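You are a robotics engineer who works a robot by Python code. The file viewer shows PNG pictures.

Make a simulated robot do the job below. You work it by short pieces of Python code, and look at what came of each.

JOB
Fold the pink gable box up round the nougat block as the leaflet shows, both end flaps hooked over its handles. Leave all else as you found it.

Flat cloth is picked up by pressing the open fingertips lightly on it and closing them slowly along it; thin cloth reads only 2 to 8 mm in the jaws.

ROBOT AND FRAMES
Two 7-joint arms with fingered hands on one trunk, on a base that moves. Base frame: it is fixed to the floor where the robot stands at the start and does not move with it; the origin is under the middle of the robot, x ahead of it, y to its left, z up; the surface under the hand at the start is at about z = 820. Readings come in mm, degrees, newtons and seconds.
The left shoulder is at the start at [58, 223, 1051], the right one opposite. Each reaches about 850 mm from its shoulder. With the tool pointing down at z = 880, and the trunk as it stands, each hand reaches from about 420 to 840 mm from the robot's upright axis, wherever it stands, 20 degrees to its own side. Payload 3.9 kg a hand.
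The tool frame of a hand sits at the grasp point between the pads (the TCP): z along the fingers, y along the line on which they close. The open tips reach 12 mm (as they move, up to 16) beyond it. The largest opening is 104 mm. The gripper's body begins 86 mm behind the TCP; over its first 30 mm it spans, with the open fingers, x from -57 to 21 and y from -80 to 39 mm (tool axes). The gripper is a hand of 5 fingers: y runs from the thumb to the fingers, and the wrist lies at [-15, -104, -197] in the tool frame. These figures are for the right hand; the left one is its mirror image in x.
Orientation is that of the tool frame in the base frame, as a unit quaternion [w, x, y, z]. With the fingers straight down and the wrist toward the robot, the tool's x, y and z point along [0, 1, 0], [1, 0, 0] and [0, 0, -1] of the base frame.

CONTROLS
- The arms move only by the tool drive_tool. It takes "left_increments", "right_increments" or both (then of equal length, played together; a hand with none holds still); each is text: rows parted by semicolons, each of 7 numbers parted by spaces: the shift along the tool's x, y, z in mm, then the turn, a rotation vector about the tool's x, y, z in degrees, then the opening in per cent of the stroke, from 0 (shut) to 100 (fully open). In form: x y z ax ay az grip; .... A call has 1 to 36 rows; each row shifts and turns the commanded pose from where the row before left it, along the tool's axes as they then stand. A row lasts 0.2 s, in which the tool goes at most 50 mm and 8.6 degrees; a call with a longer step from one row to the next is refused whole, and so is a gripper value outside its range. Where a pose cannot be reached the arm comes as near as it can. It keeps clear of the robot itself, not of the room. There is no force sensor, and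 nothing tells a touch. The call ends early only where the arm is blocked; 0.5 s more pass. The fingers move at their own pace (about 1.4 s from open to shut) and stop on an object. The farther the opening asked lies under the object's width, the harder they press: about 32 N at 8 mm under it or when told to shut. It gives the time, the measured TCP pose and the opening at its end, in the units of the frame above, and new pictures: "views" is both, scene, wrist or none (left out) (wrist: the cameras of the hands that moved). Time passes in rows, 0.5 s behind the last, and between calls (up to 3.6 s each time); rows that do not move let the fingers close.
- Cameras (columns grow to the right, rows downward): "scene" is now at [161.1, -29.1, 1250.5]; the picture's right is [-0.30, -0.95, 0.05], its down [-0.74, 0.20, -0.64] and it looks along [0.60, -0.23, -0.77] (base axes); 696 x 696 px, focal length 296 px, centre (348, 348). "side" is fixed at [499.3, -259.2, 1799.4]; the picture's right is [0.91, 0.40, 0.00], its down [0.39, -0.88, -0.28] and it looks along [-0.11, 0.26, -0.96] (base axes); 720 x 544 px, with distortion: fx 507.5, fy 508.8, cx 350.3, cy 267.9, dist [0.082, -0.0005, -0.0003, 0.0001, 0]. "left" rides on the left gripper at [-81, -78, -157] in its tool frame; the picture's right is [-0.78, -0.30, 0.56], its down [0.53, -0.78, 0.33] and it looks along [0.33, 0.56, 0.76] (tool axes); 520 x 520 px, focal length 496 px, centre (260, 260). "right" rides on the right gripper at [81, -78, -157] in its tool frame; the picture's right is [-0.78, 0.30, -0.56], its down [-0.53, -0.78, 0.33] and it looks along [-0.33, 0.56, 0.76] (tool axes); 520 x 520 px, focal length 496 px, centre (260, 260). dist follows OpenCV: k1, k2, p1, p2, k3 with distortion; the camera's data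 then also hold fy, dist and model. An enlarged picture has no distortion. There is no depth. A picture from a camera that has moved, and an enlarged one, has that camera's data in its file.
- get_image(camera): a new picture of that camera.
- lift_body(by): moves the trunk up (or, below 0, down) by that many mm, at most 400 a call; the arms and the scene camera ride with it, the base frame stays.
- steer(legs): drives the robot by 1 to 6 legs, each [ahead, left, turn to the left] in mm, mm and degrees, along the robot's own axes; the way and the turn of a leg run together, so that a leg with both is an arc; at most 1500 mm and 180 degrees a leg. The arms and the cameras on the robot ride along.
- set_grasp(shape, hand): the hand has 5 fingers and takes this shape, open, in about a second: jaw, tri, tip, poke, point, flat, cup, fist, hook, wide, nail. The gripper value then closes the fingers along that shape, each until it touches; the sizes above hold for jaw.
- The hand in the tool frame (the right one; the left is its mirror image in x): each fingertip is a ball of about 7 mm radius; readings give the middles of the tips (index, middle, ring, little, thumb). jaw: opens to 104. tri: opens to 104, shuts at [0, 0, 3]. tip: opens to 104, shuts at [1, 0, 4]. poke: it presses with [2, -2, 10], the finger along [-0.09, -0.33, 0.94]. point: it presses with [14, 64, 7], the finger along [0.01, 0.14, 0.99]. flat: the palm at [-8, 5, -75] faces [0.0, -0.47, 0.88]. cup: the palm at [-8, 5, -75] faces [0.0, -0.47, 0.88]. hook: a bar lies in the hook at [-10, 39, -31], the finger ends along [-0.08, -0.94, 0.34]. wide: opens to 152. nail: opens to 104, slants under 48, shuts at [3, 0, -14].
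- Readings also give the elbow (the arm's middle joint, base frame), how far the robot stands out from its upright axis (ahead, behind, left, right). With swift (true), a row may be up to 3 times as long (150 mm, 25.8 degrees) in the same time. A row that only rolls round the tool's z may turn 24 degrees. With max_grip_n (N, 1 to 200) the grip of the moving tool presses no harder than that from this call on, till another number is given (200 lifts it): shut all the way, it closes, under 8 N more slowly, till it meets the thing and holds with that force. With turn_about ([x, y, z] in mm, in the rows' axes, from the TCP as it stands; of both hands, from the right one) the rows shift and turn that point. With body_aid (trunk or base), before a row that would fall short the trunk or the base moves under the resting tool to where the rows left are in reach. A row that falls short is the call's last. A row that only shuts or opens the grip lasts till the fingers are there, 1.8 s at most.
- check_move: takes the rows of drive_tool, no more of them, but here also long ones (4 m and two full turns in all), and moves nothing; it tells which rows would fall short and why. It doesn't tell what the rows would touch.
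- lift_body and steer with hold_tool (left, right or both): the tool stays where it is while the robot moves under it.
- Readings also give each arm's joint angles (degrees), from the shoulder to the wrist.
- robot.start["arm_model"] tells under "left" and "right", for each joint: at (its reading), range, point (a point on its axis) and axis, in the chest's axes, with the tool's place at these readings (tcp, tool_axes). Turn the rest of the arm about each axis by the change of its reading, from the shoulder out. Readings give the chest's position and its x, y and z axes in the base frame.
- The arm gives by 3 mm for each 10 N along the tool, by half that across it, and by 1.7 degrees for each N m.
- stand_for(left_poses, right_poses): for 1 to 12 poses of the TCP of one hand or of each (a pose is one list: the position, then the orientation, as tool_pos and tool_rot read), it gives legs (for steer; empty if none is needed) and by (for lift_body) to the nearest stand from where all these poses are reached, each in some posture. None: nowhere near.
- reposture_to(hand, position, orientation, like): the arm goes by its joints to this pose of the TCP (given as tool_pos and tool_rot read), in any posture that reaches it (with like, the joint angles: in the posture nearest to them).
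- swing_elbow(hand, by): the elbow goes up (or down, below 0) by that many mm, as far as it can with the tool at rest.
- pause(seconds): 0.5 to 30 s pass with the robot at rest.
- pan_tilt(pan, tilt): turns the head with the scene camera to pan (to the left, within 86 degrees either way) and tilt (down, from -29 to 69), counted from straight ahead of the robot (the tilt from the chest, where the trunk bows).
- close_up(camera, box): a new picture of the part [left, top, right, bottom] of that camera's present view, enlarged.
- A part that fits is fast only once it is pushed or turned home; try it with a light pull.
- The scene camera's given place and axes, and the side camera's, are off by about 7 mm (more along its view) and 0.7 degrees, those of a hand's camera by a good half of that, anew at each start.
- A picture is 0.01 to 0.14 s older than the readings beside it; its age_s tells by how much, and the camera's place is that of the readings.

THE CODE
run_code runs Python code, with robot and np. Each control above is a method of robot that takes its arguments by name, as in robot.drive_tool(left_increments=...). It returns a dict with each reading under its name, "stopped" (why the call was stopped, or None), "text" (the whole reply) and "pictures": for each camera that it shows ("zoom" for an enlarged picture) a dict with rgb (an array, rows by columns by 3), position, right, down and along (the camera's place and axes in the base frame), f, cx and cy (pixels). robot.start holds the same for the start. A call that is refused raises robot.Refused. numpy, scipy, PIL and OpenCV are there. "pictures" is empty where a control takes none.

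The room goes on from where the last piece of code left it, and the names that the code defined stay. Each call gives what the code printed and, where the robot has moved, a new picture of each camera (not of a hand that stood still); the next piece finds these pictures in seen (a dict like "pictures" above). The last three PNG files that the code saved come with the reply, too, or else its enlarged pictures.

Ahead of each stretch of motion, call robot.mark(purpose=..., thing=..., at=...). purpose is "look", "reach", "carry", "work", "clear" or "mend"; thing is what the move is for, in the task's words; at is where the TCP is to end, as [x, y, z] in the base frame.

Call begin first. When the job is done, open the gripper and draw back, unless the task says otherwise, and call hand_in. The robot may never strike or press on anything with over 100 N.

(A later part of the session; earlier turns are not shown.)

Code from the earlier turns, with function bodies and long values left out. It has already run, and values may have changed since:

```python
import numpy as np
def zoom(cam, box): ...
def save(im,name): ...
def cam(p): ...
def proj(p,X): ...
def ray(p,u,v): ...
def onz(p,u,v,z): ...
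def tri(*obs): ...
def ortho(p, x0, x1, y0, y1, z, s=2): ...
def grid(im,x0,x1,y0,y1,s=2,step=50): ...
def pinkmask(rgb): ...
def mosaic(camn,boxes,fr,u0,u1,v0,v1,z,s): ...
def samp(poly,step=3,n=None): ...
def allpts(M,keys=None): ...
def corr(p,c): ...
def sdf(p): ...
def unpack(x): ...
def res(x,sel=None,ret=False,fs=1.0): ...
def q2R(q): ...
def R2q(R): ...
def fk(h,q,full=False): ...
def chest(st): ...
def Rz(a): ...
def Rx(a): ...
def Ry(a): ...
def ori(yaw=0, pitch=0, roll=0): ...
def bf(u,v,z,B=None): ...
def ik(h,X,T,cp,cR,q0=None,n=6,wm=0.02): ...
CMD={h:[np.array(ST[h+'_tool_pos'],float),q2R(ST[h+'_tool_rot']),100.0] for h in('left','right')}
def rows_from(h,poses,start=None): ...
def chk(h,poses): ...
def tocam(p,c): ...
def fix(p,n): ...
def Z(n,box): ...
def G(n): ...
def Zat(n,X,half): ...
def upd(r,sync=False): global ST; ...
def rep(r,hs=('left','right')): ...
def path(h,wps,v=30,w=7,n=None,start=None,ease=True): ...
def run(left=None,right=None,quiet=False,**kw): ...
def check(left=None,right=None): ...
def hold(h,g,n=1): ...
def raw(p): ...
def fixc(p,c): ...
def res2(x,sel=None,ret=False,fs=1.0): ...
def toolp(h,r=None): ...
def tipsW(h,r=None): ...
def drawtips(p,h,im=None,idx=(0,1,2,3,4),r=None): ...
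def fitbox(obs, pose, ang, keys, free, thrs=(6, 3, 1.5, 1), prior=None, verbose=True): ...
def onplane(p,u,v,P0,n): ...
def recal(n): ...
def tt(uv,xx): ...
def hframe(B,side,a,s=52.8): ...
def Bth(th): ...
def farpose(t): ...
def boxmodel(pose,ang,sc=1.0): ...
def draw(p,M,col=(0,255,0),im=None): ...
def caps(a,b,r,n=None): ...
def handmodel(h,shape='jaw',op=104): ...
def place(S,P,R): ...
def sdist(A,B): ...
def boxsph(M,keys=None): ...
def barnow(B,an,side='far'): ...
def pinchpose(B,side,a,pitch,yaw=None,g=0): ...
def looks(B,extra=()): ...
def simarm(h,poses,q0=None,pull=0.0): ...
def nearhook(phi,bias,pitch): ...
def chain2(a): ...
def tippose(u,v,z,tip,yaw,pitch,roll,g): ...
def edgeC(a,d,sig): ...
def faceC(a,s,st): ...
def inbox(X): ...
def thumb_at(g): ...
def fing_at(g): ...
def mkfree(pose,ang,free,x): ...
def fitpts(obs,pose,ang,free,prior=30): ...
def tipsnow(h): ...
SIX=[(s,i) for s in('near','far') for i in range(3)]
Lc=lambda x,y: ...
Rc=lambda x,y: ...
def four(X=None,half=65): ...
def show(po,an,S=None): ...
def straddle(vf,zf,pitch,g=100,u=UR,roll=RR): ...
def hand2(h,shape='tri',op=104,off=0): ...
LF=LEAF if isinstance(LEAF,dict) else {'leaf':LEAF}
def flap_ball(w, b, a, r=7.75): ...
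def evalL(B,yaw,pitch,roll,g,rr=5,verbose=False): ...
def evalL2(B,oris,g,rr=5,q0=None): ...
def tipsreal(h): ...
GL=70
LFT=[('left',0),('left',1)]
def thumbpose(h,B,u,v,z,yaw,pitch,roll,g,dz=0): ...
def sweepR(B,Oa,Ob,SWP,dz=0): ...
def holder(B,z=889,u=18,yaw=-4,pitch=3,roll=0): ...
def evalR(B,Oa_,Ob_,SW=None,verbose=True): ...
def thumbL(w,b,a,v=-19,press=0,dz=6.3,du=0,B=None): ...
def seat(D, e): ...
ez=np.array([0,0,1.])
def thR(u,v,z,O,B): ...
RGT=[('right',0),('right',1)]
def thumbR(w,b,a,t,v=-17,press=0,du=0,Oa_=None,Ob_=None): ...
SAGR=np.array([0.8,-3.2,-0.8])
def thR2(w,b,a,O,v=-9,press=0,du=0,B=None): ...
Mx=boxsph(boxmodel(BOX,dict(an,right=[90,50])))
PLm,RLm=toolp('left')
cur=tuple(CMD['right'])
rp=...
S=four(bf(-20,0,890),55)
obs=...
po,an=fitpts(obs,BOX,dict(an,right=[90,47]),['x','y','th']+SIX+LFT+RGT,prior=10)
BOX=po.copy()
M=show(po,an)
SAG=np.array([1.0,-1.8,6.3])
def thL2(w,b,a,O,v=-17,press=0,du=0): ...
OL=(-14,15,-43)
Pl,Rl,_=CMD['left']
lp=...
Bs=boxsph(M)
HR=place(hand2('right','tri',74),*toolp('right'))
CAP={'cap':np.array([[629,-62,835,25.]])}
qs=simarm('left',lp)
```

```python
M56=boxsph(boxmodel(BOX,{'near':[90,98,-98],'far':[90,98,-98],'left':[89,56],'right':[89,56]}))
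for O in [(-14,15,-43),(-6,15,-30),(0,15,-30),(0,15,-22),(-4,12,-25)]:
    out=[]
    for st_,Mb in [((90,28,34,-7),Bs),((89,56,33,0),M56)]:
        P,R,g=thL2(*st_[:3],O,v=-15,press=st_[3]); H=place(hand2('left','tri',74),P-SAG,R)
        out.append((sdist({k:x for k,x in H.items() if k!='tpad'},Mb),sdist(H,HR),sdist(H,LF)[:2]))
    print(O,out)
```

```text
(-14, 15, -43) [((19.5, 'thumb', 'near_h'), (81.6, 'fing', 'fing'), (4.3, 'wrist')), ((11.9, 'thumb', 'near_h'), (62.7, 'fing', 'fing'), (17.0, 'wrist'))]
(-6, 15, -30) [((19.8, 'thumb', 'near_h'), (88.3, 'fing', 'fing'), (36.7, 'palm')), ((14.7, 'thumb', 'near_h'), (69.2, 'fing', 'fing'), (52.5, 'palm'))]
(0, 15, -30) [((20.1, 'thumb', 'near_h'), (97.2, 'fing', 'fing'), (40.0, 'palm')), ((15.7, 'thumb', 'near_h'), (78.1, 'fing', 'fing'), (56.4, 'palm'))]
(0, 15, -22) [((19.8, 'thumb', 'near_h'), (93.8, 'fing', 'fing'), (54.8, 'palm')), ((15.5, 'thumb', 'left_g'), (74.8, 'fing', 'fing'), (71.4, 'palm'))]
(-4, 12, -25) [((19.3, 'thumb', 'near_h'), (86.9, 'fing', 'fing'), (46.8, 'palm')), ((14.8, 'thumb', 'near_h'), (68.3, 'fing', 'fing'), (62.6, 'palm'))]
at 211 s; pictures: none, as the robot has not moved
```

```python
OL=(-2,14,-26)
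eu=bf(1,0,0)-bf(0,0,0); ev=bf(0,1,0)-bf(0,0,0)
lp=[(Pl,Rl,0),(Pl+ez*1,Rl,16),(Pl+ez*5,Rl,34)]
lp+=path('left',[(bf(20,0,920)+SAG,ori(BOX[3]+5,5,-7),58,14),(bf(50,4,938)+SAG,ori(BOX[3]+1,10,-17),70),(bf(73,14,939)+SAG,ori(BOX[3]-1,13,-24),70),thL2(90,28,35,OL,v=-16,press=-8)+(12,)],v=19,w=6,start=lp[-1])
print([(sdist(place(hand2('left','tri',max(g,4)*1.04),P-SAG,R),Bs)[0]) for P,R,g in lp], min(sdist(place(hand2('left','tri',74),P-SAG,R),LF)[0] for P,R,g in lp))
Pr,Rr,_=CMD['right']; nR=-eu*0.65+ez*0.76
rp=[(Pr+nR*1.5,Rr,GL),(Pr+nR*3,Rr,GL)]
robot.mark(purpose='reach',thing='left end flap (thumb on its gable)',at=(lp[-1][0]-SAG).round().tolist())
r=run(left=lp,right=rp)
print(inbox(tipsW('right')[4]).round(1),inbox(tipsW('left')[4]).round(1))
S=four(bf(0,0,890),55)
```

```text
[3.5, 4.1, 6.9, 12.4, 16.8, 16.0, 17.0, 11.6, 12.9, 10.0, 5.5] 46.1
t 213.7 stopped None
left [ 603.  -134.3  930.1] err [-0.6  1.3 -6.7] [ 0.   0.4 -0. ] open 72.7 tri q [81.8, 19.9, -79.6, 84.5, 40.4, -51.0, 79.0]
   tips [[-9.9, 42.5, 4.1], [8.9, 44.0, 4.0], [24.9, -7.5, -54.4], [36.3, -8.5, -61.3], [-0.4, -45.4, 2.7]]
right [ 594.9 -261.7  918.3] err [-0.7  3.9  1.4] [-0.2  0.   0.1] open 75.9 tri q [75.1, 52.8, -79.4, 81.5, 123.4, -23.6, 4.7]
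   tips [[8.2, 42.5, 4.6], [-10.1, 43.0, 3.7], [-25.1, -6.9, -54.5], [-36.5, -7.9, -62.0], [0.0, -43.4, 3.2]]
[-56.3  -8.8 907.8] [ 72.5 -17.  918.4]
at 214 s; pictures: scene, left, side, a.png, b.png, c.png
```

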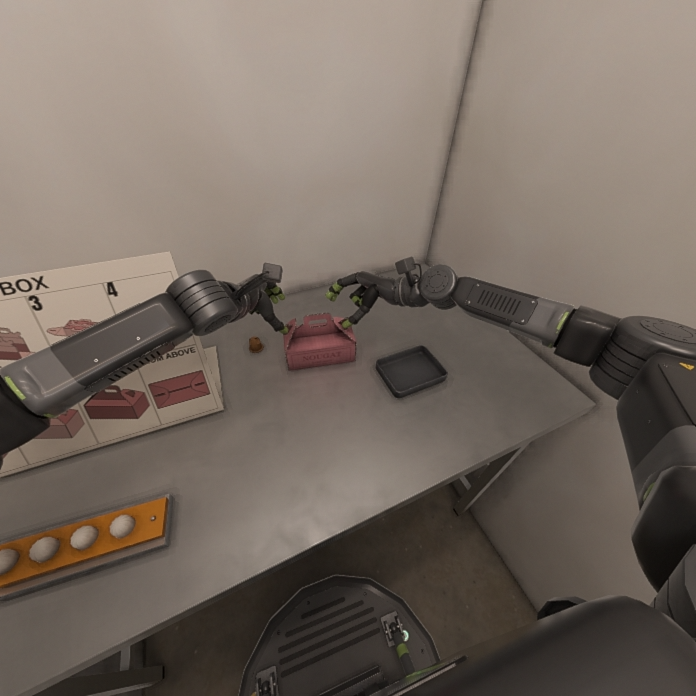

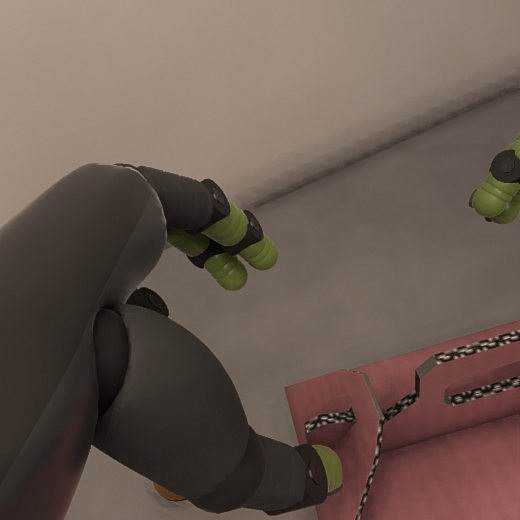

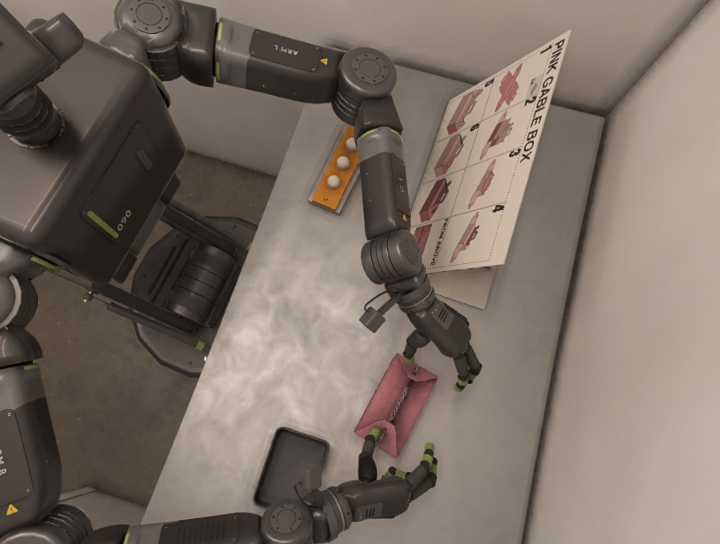

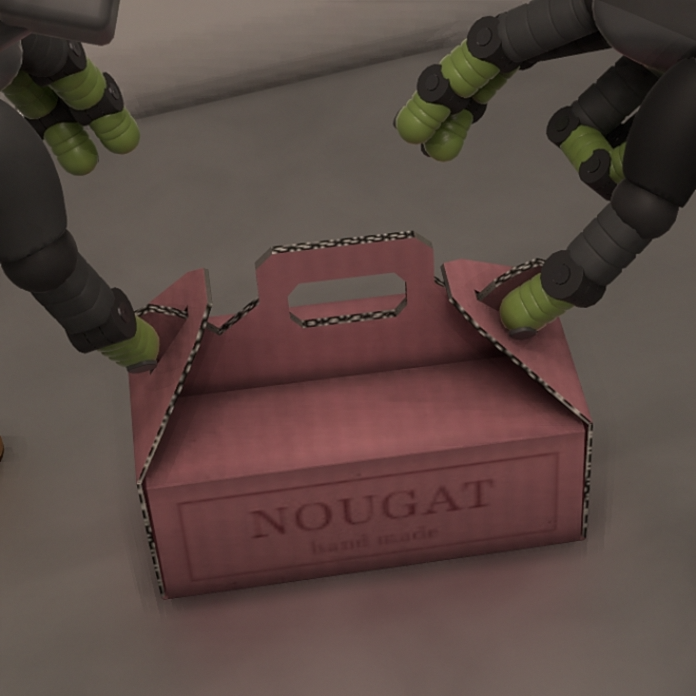

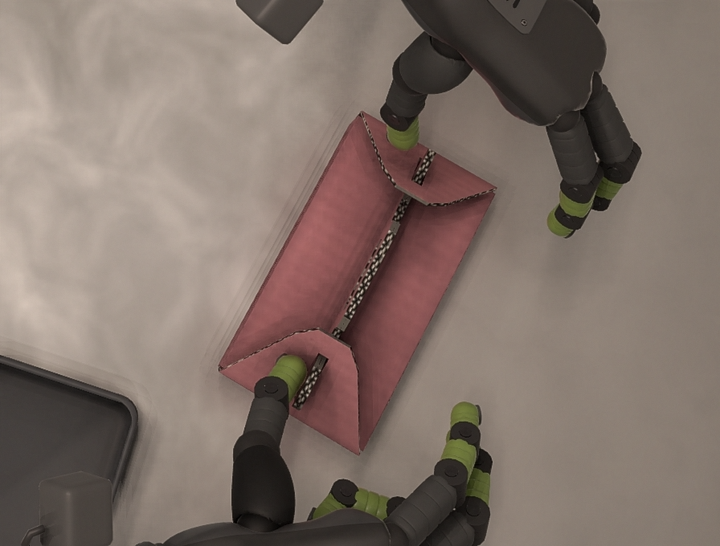

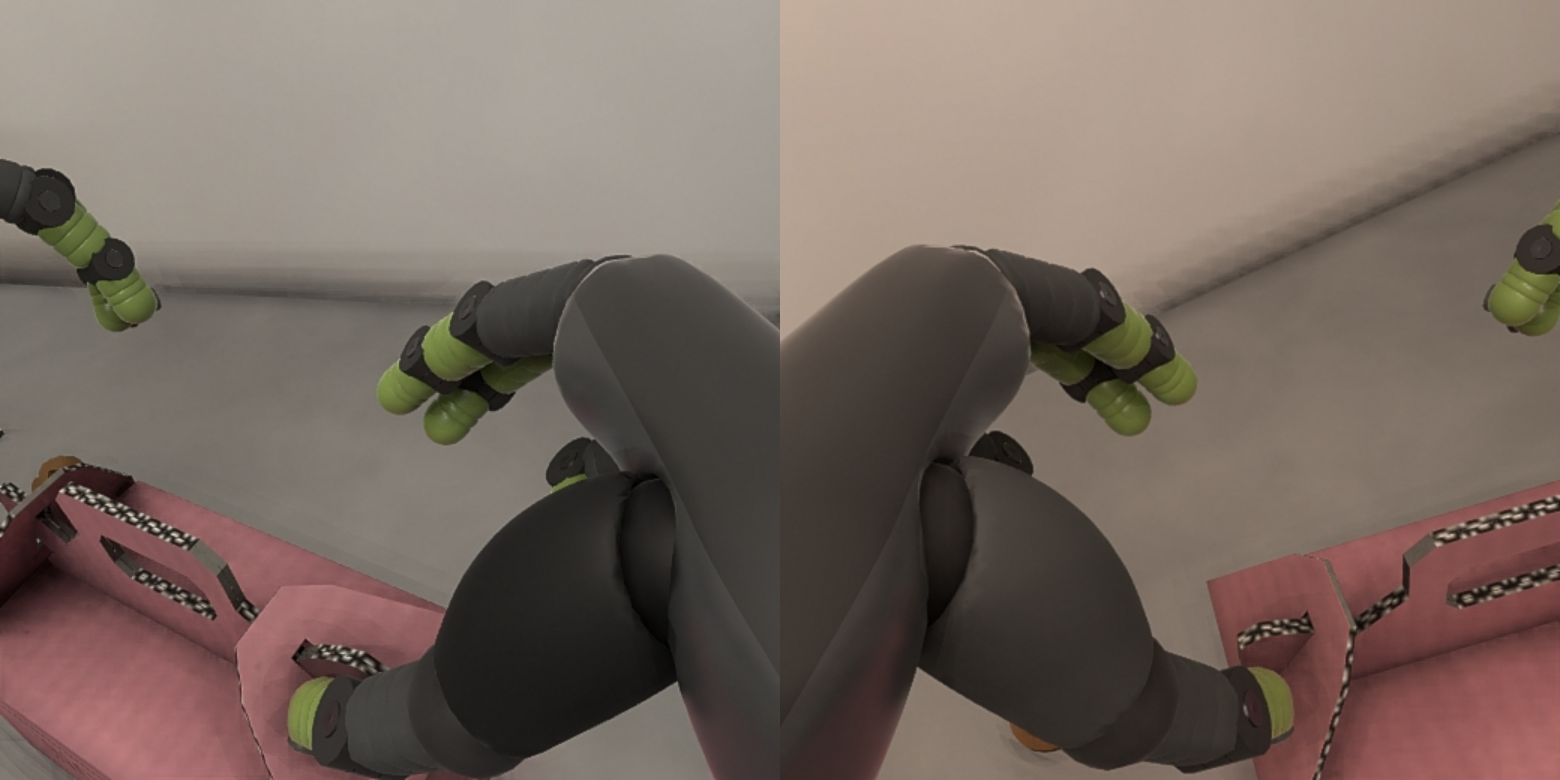

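```python
obs=[(S[0],'left_w2',0,(162,596)),(S[0],'left_w2',1,(140,483)),(S[0],'right_w2',1,(590,424)),(S[0],'right_w2',0,(585,539)),(S[0],'right_g',2,(444,263)),(S[0],'right_g',3,(448,298)),(S[0],'left_g',2,(206,269)),(S[0],'left_g',3,(210,304)),
(S[1],'right_g',5,(220,370)),(S[1],'right_g',0,(360,453)),(S[1],'left_g',0,(495,188)),(S[1],'left_g',5,(362,112)),(S[1],'right_g',2,(349,349)),(S[1],'right_g',3,(319,329)),(S[1],'left_g',2,(426,205)),(S[1],'left_g',3,(395,187)),
(S[2],'right_g',2,Rc(281,587)),(S[2],'right_g',3,Rc(236,651)),(S[2],'near_h',14,Rc(188,549)),(S[2],'far_h',14,Rc(197,539)),
(S[3],'near_h',13,Lc(1437,545)),(S[3],'far_h',13,Lc(1432,534)),(S[3],'near_h',11,Lc(1409,598)),(S[3],'left_g',2,Lc(1325,559)),(S[3],'left_g',3,Lc(1354,631)),(S[3],'left_g',0,Lc(1208,582)),
(S[0],'near_h',14,(414,238)),(S[0],'near_h',13,(275,253))]
po,an=fitpts(obs,BOX,an,['x','y','th']+SIX+LFT+RGT,prior=10)
BOX=po.copy(); M=show(po,an,S)
print(inbox(tipsW('right')[4]).round(1),inbox(tipsW('left')[4]).round(1))
for X in (inbox(tipsW('right')[4]),inbox(tipsW('left')[4])):
    side='right' if X[0]<0 else 'left'; w,b=an[side]; ph=np.radians(w+b-90); H=np.array([76+59*np.cos(np.radians(w)),821.3+59*np.sin(np.radians(w))]); d=np.array([abs(X[0]),X[2]])-H
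    print(side,'a',round(d@[-np.sin(ph),np.cos(ph)],1),'normal',round(d@[np.cos(ph),np.sin(ph)],1))
```

```text
resid [0.7 1.  1.4 1.  1.  1.  1.  1.4 1.7 1.9 1.  2.5 2.3 1.8 1.7 1.5 1.4 2.9
 0.2 0.3 0.2 0.3 0.3 1.3 3.  2.7 0.7 0.8]
[ 567.3 -208.3  821.3   -6.1] {'near': array([ 88.,  88., -88.]), 'far': array([ 91.,  86., -85.]), 'left': array([89., 36.]), 'right': array([89., 51.])}
near shoulder [ 75.  -43.2 876.7] base [ 75.   -2.8 879.4] hole [ 15.7  -3.4 904.8] [ 15.7  -3.9 925.1] top [ 23.6  -4.3 939.2] ear [ 66.3  -3.8 920.6]
far shoulder [ 75.   40.6 876.7] base [7.500e+01 2.000e-01 8.794e+02] hole [ 1.570e+01 -4.000e-01  9.048e+02] [ 1.570e+01 -9.000e-01  9.251e+02] top [ 23.6  -1.3 939.2] ear [ 6.630e+01 -8.000e-01  9.206e+02]
[-56.   -8.7 907.8] [ 72.8 -16.  918.4]
right a 33.7 normal 7.8
left a 33.8 normal 18.1
at 214 s; pictures: a.png, b.png, c.png
```

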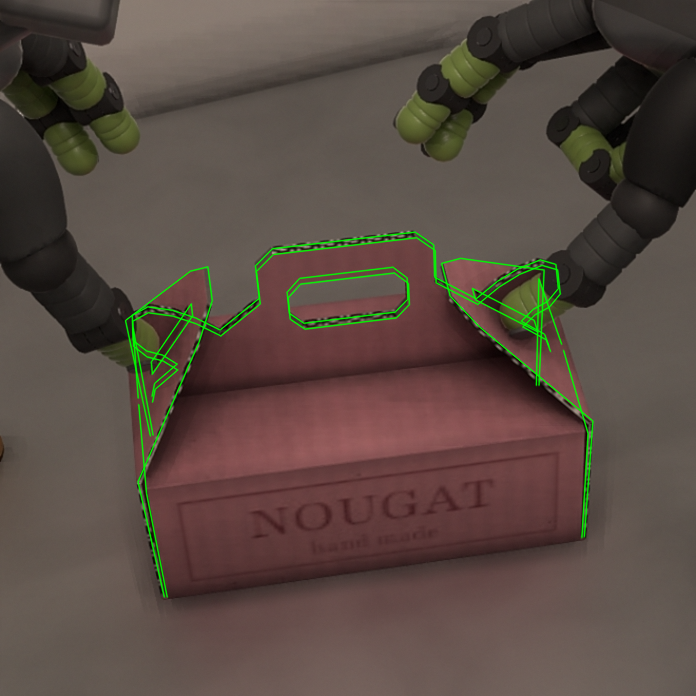

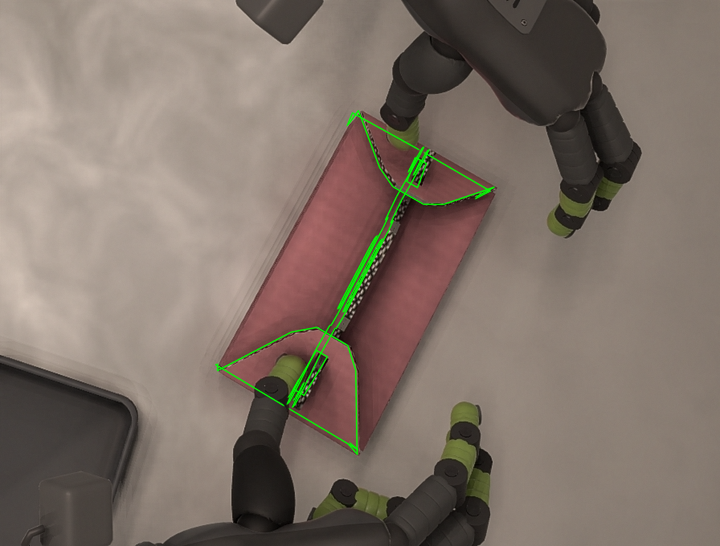

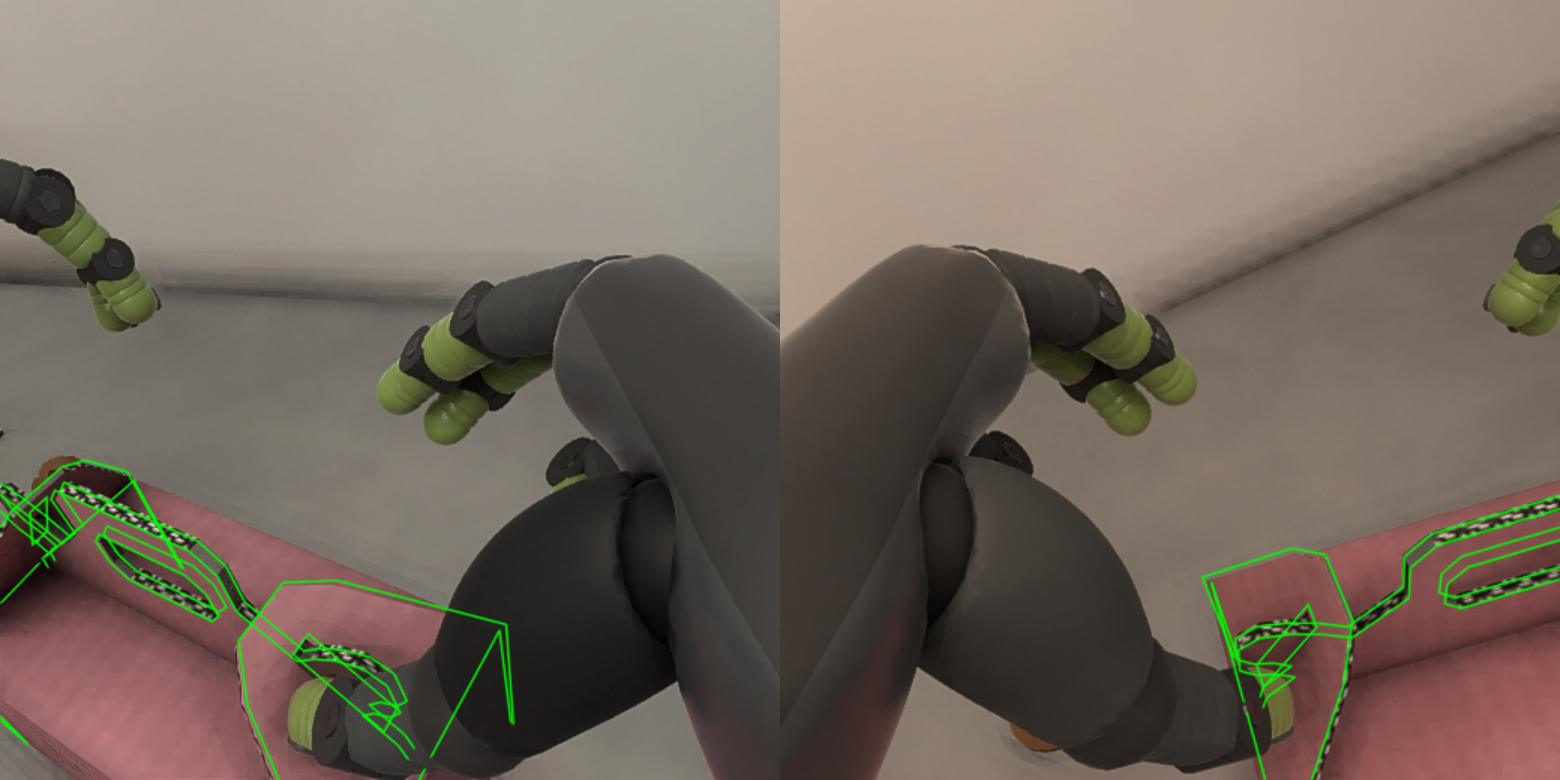

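```python
eu=bf(1,0,0)-bf(0,0,0); ev=bf(0,1,0)-bf(0,0,0)
SAG=np.array([0.6,-1.3,6.7])
def thL2(w,b,a,O,v=-17,press=0,du=0):
    u,z=flap_ball(w,b,a,7.75-press); R=CMD['left'][1]; tt_=np.array([-0.4,-45,2.7])
    return (bf(u+du,v,z)-R@tt_+SAG,R,70)
lp=[thL2(90,35,34.5,OL,v=-15,press=-5),thL2(90,36,34.5,OL,v=-14.5,press=0),thL2(90,43,34.5,OL,v=-14.5,press=.5),thL2(90,49,34.5,OL,v=-14.5,press=1),thL2(89.5,52,34.5,OL,v=-14.5,press=2),thL2(89,54.5,34.5,OL,v=-14.5,press=3),thL2(89,56,34.5,OL,v=-14.5,press=3.5)]
Pr,Rr,_=CMD['right']; nR=-eu*0.52+ez*0.854
rp=[(Pr-nR*d,Rr,GL) for d in (0,0,0.3,1,3,5.5,7)]
robot.mark(purpose='work',thing='both end flaps: press the gables home',at=(lp[-1][0]-SAG).round().tolist())
r=run(left=lp,right=rp)
print(inbox(tipsW('right')[4]).round(1),inbox(tipsW('left')[4]).round(1))
S=four(bf(0,0,890),55)
```

```text
t 215.6 stopped None
left [ 602.3 -153.7  921.3] err [-0.1  3.5 -0.9] [ 0.2  0.8 -0.3] open 73.8 tri q [81.7, 16.8, -80.9, 81.5, 39.5, -50.3, 80.1]
   tips [[-9.9, 42.5, 4.1], [8.9, 44.0, 4.0], [24.9, -7.5, -54.4], [36.3, -8.5, -61.3], [0.7, -44.4, 2.8]]
right [ 596.  -262.   914.2] err [-0.  -0.   3.3] [-0.2  0.1  0.3] open 72.7 tri q [74.4, 52.2, -78.7, 80.4, 123.8, -24.1, 3.7]
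   tips [[8.2, 42.5, 4.6], [-10.1, 43.0, 3.7], [-25.1, -6.9, -54.5], [-36.5, -7.9, -62.0], [1.1, -43.9, 3.0]]
[-55.9  -8.4 904.6] [ 54.7 -13.7 909.5]
at 216 s; pictures: scene, left, side, a.png, b.png, c.png
```

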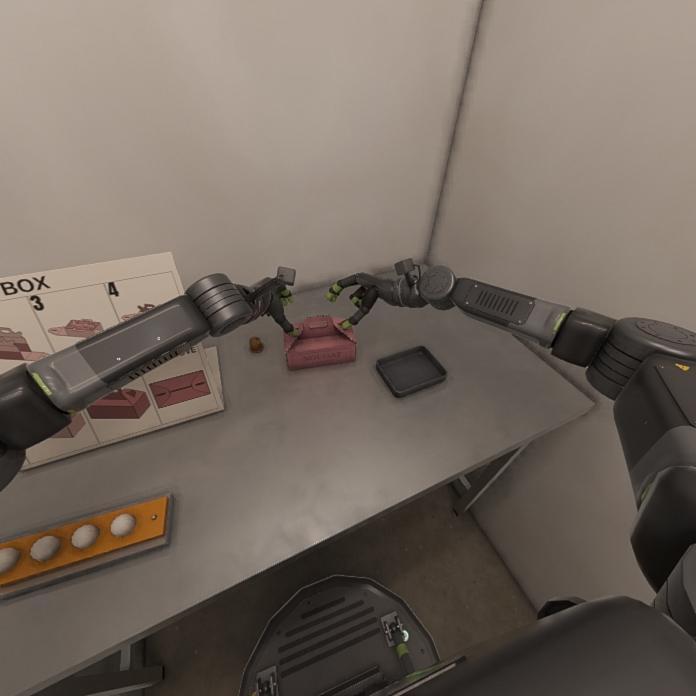

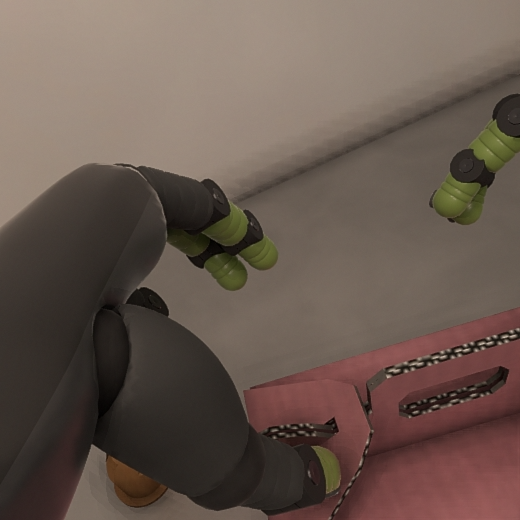

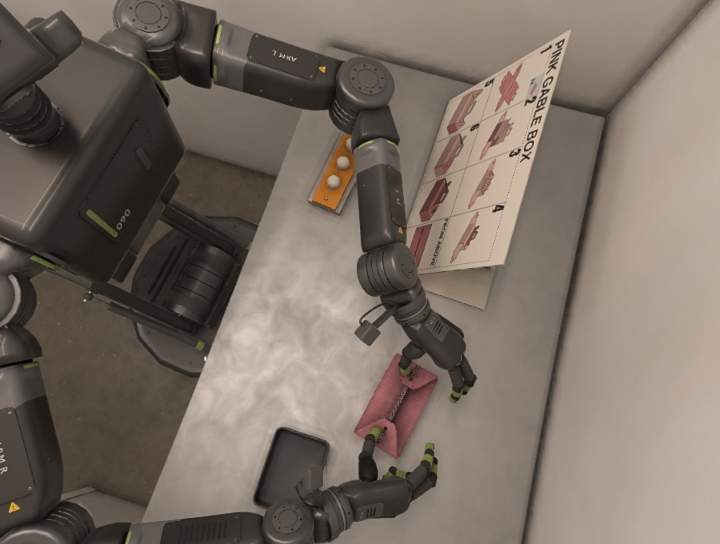

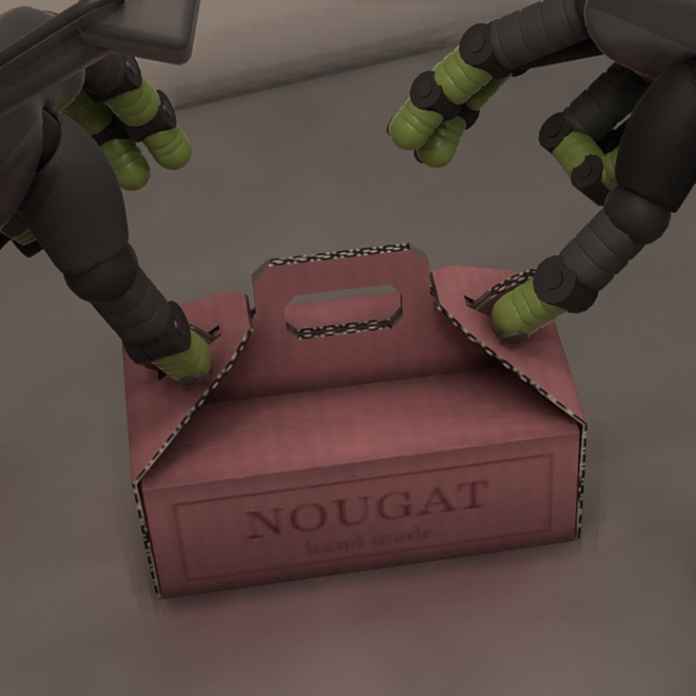

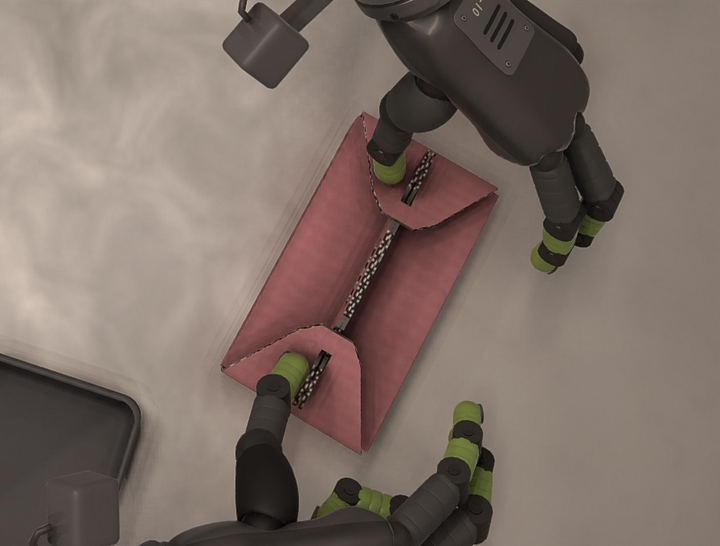

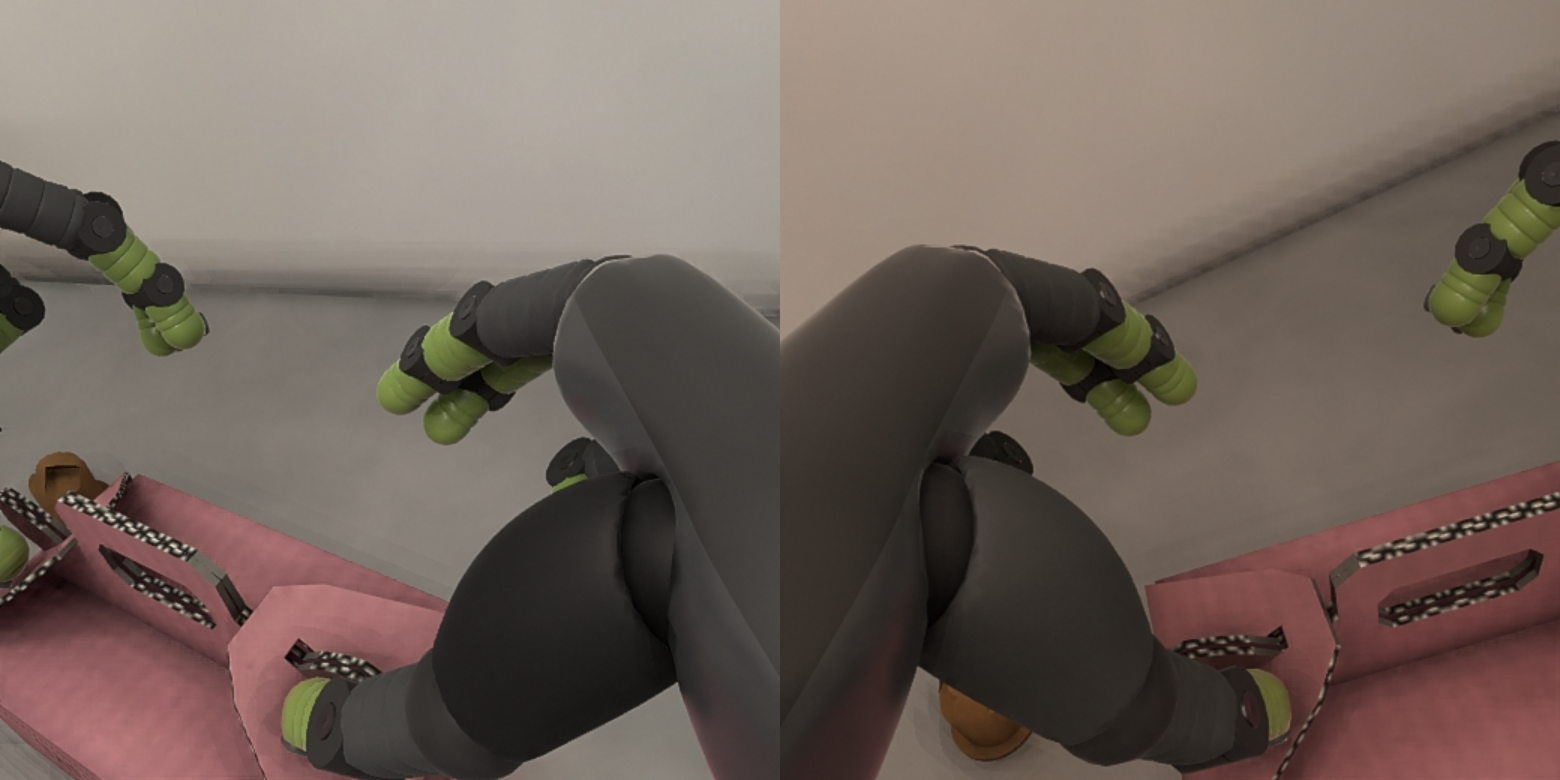

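```python
robot.mark(purpose='work',thing='both end flaps: hold the folds so that they set',at=CMD['left'][0].round().tolist())
r=robot.pause(seconds=20); upd(r)
Pr,Rr,_=CMD['right']; Pl,Rl,_=CMD['left']
nR=-eu*0.55+ez*0.835; nL=eu*0.55+ez*0.835
ds=(1.5,3.5,6,8.5,11,15,22,32,42)
rp=[(Pr+nR*d,Rr,GL) for d in ds]; lp=[(Pl+nL*d,Rl,70) for d in ds]
print(min(sdist(place(hand2('left','tri',74),P-SAG,R),LF) for P,R,g in lp))
robot.mark(purpose='clear',thing='both end flaps',at=(lp[-1][0]-SAG).round().tolist())
r=run(left=lp,right=rp)
S=four(bf(0,0,890),50)
```

```text
(48.7, 'palm', 'leaf')
t 237.9 stopped None
left [ 605.3 -133.3  951.9] err [ 0.5  1.  -5.4] [0.2 0.4 0.1] open 71.9 tri q [84.2, 20.0, -78.9, 84.7, 43.0, -52.6, 77.9]
   tips [[-9.9, 42.5, 4.1], [8.9, 44.0, 4.0], [24.9, -7.5, -54.4], [36.3, -8.5, -61.3], [0.0, -45.0, 2.6]]
right [ 593.2 -283.6  945.7] err [-0.4  1.3 -0.3] [-0.2 -0.3  0.1] open 74.3 tri q [78.7, 55.9, -79.9, 82.2, 125.7, -26.8, 4.5]
   tips [[8.2, 42.5, 4.6], [-10.1, 43.0, 3.7], [-25.1, -6.9, -54.5], [-36.5, -7.9, -62.0], [-0.3, -42.8, 2.5]]
at 238 s; pictures: scene, right, left, side, a.png, b.png, c.png
```

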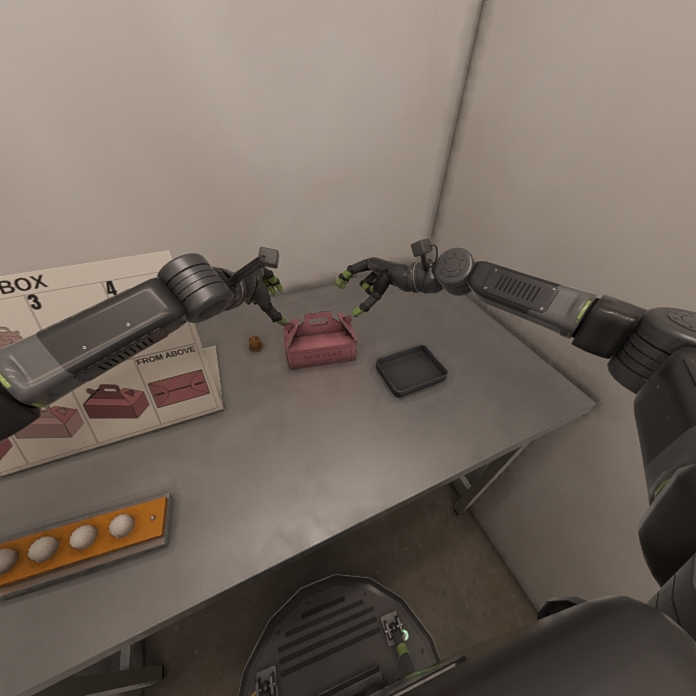

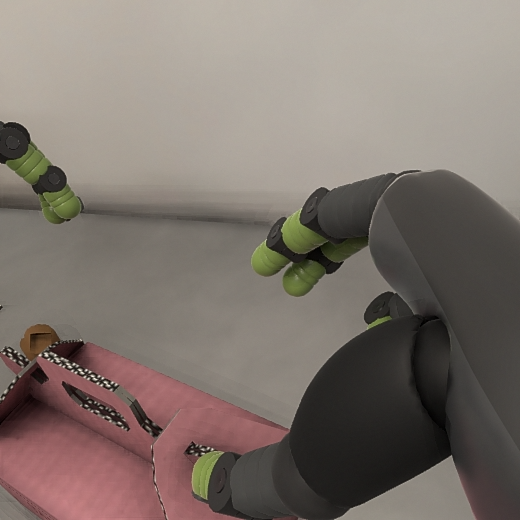

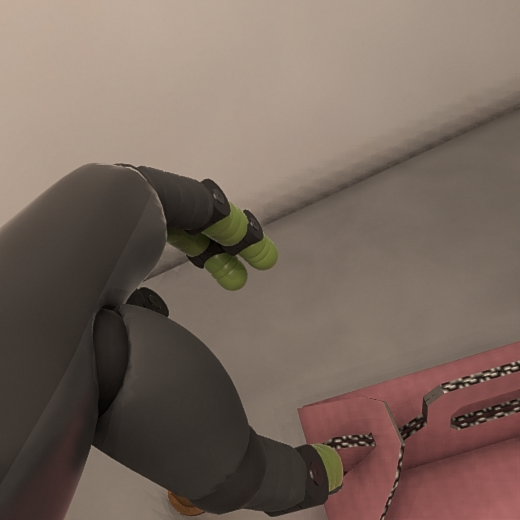

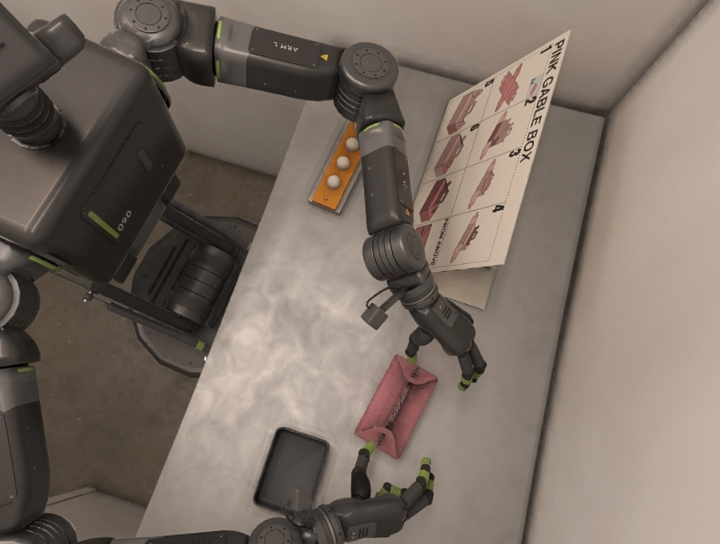

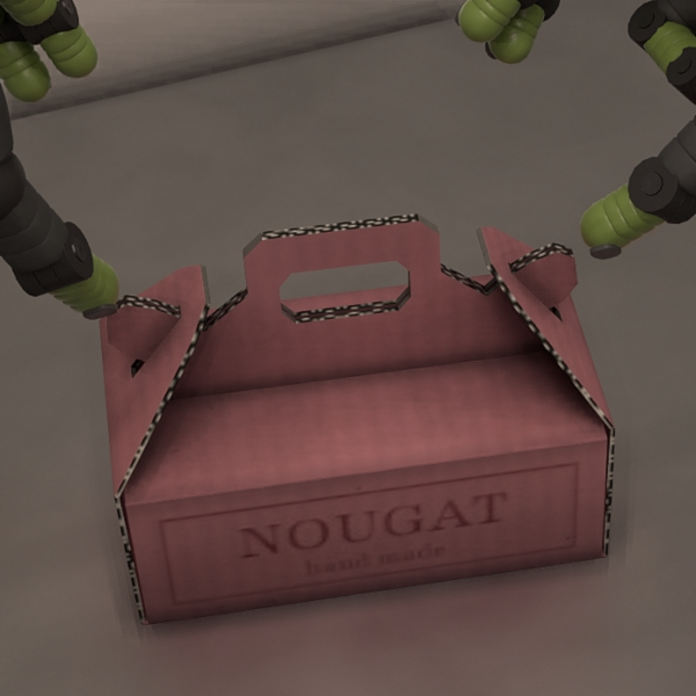

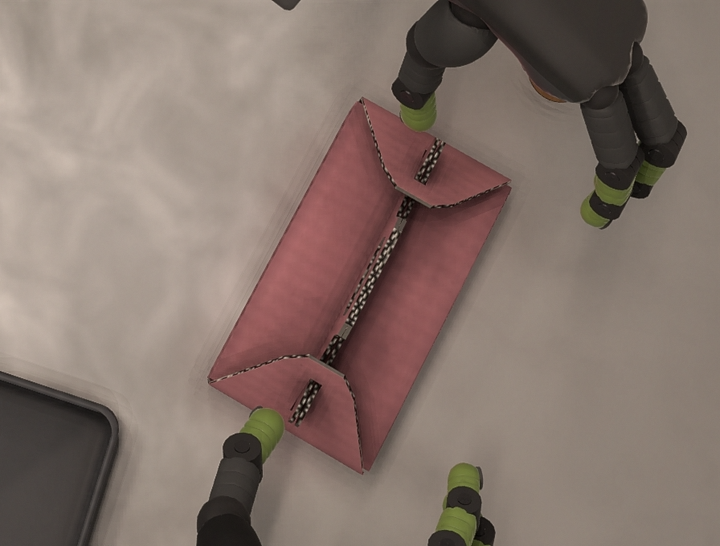

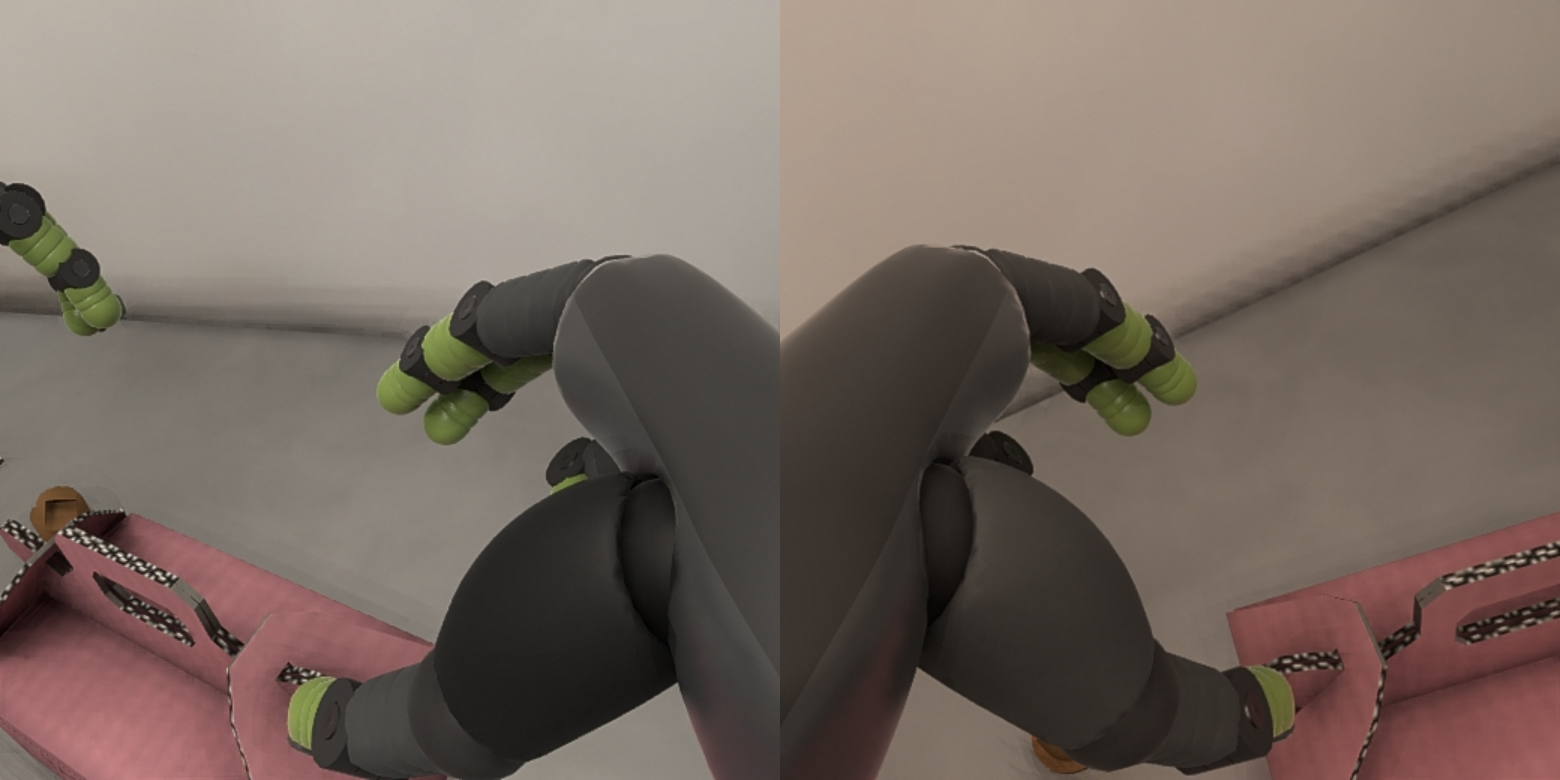

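```python
obs=[(S[0],'left_w2',0,(145,622)),(S[0],'left_w2',1,(119,496)),(S[0],'right_w2',1,(613,431)),(S[0],'right_w2',0,(607,556)),(S[0],'right_g',2,(481,229)),(S[0],'right_g',3,(492,266)),(S[0],'left_g',2,(204,266)),(S[0],'left_g',3,(207,305)),
(S[1],'right_g',5,(210,381)),(S[1],'right_g',0,(363,472)),(S[1],'left_g',0,(509,182)),(S[1],'left_g',5,(362,99)),(S[1],'right_g',2,(344,376)),(S[1],'right_g',3,(310,356)),(S[1],'left_g',2,(431,207)),(S[1],'left_g',3,(396,187)),
(S[2],'right_g',2,Rc(270,615)),(S[2],'right_g',3,Rc(229,669)),(S[2],'near_h',14,Rc(170,586)),(S[2],'far_h',14,Rc(179,578)),
(S[3],'near_h',13,Lc(1447,588)),(S[3],'far_h',13,Lc(1442,577)),(S[3],'left_g',2,Lc(1357,602)),(S[3],'left_g',3,Lc(1386,662)),(S[3],'left_g',0,Lc(1227,613)),
(S[0],'near_h',14,(418,221)),(S[0],'near_h',13,(264,238))]
po,an=fitpts(obs,BOX,an,['x','y','th']+SIX+LFT+RGT,prior=10)
BOX=po.copy(); M=show(po,an)
ref=Zat('side',bf(0,0,890),50); ref2=Zat('scene',bf(0,0,890),42)
save(ref['rgb'],'a.png'); save(ref2['rgb'],'b.png')
d=Z('scene',[70,340,220,490]); save(d['rgb'],'c.png')
```

```text
resid [0.9 1.4 1.8 1.  1.6 2.  1.8 2.5 1.7 1.7 0.2 1.2 1.7 1.9 1.7 1.2 1.4 1.4
 0.6 0.5 1.2 1.  0.7 1.6 1.4 1.4 0.5]
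[ 568.7 -210.7  821.3   -6. ] {'near': array([ 89.,  87., -86.]), 'far': array([ 90.,  84., -84.]), 'left': array([89., 40.]), 'right': array([90., 37.])}
near shoulder [ 75.  -42.7 876.7] base [ 75.   -2.4 880. ] hole [ 15.7  -2.5 905.4] [ 15.7  -2.6 925.7] top [ 23.6  -2.7 939.8] ear [ 66.3  -2.6 921.2]
far shoulder [ 75.   41.1 876.7] base [7.500e+01 8.000e-01 8.808e+02] hole [1.570e+01 6.000e-01 9.062e+02] [1.570e+01 4.000e-01 9.265e+02] top [2.360e+01 3.000e-01 9.406e+02] ear [6.63e+01 5.00e-01 9.22e+02]
at 238 s; pictures: a.png, b.png, c.png
```

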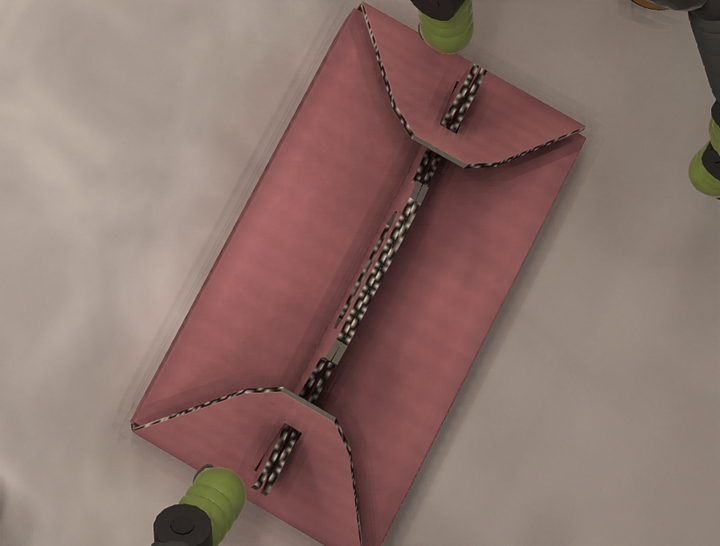

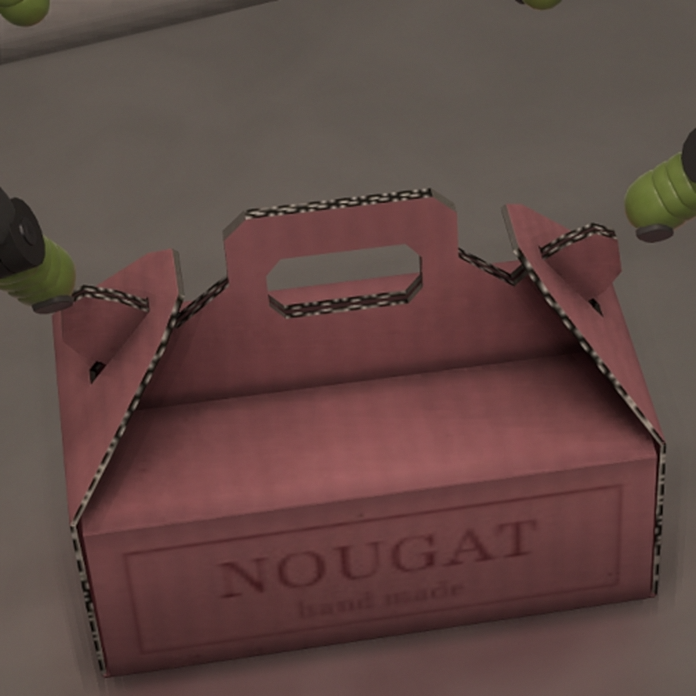

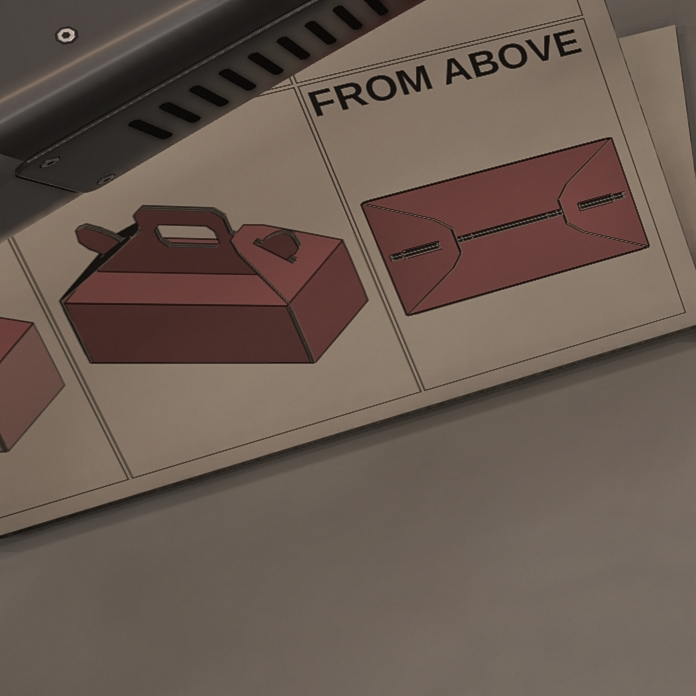

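```python
gR=eu*0.8+ez*0.6; gL=-eu*0.8+ez*0.6     # along each gable toward its tip
PrP=Pr+gR*2.5-ev*2.5; PlP=Pl+gL*2.5
dR=-eu*5.5-ez*3.2; dL=eu*5.5-ez*3.2
ds=(34,24,17,11,6,2.5,0.5)
rp=[(PrP+nR*d,Rr,GL) for d in ds]+[(PrP+dR*f,Rr,GL) for f in (.25,.55,.85,1)]
lp=[(PlP+nL*d,Rl,70) for d in ds]+[(PlP+dL*f,Rl,70) for f in (.25,.55,.85,1)]
robot.mark(purpose='mend',thing='both end flaps, sprung back a little: crease the gables further',at=(lp[-1][0]-SAG).round().tolist())
r=run(left=lp,right=rp)
print(inbox(tipsW('right')[4]).round(1),inbox(tipsW('left')[4]).round(1))
S=four(bf(0,0,890),50)
```

```text
t 240.6 stopped None
left [ 601.5 -152.1  919.8] err [-1.2  1.7 -0.7] [-0.3  0.8 -0.3] open 75.8 tri q [81.2, 17.1, -80.7, 81.9, 39.2, -50.2, 80.4]
   tips [[-9.9, 42.5, 4.1], [8.9, 44.0, 4.0], [24.9, -7.5, -54.4], [36.3, -8.5, -61.3], [-2.2, -44.4, 3.6]]
right [ 592.4 -264.2  913.7] err [-0.7  1.   4.5] [0.1 0.1 0.1] open 72.3 tri q [74.4, 52.8, -79.3, 81.0, 124.8, -23.7, 3.2]
   tips [[8.2, 42.5, 4.6], [-10.1, 43.0, 3.7], [-25.1, -6.9, -54.5], [-36.5, -7.9, -62.0], [0.7, -44.2, 3.2]]
[-56.2 -13.6 903.6] [ 55.4 -16.2 908.6]
at 241 s; pictures: scene, right, left, side, a.png, b.png, c.png
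```

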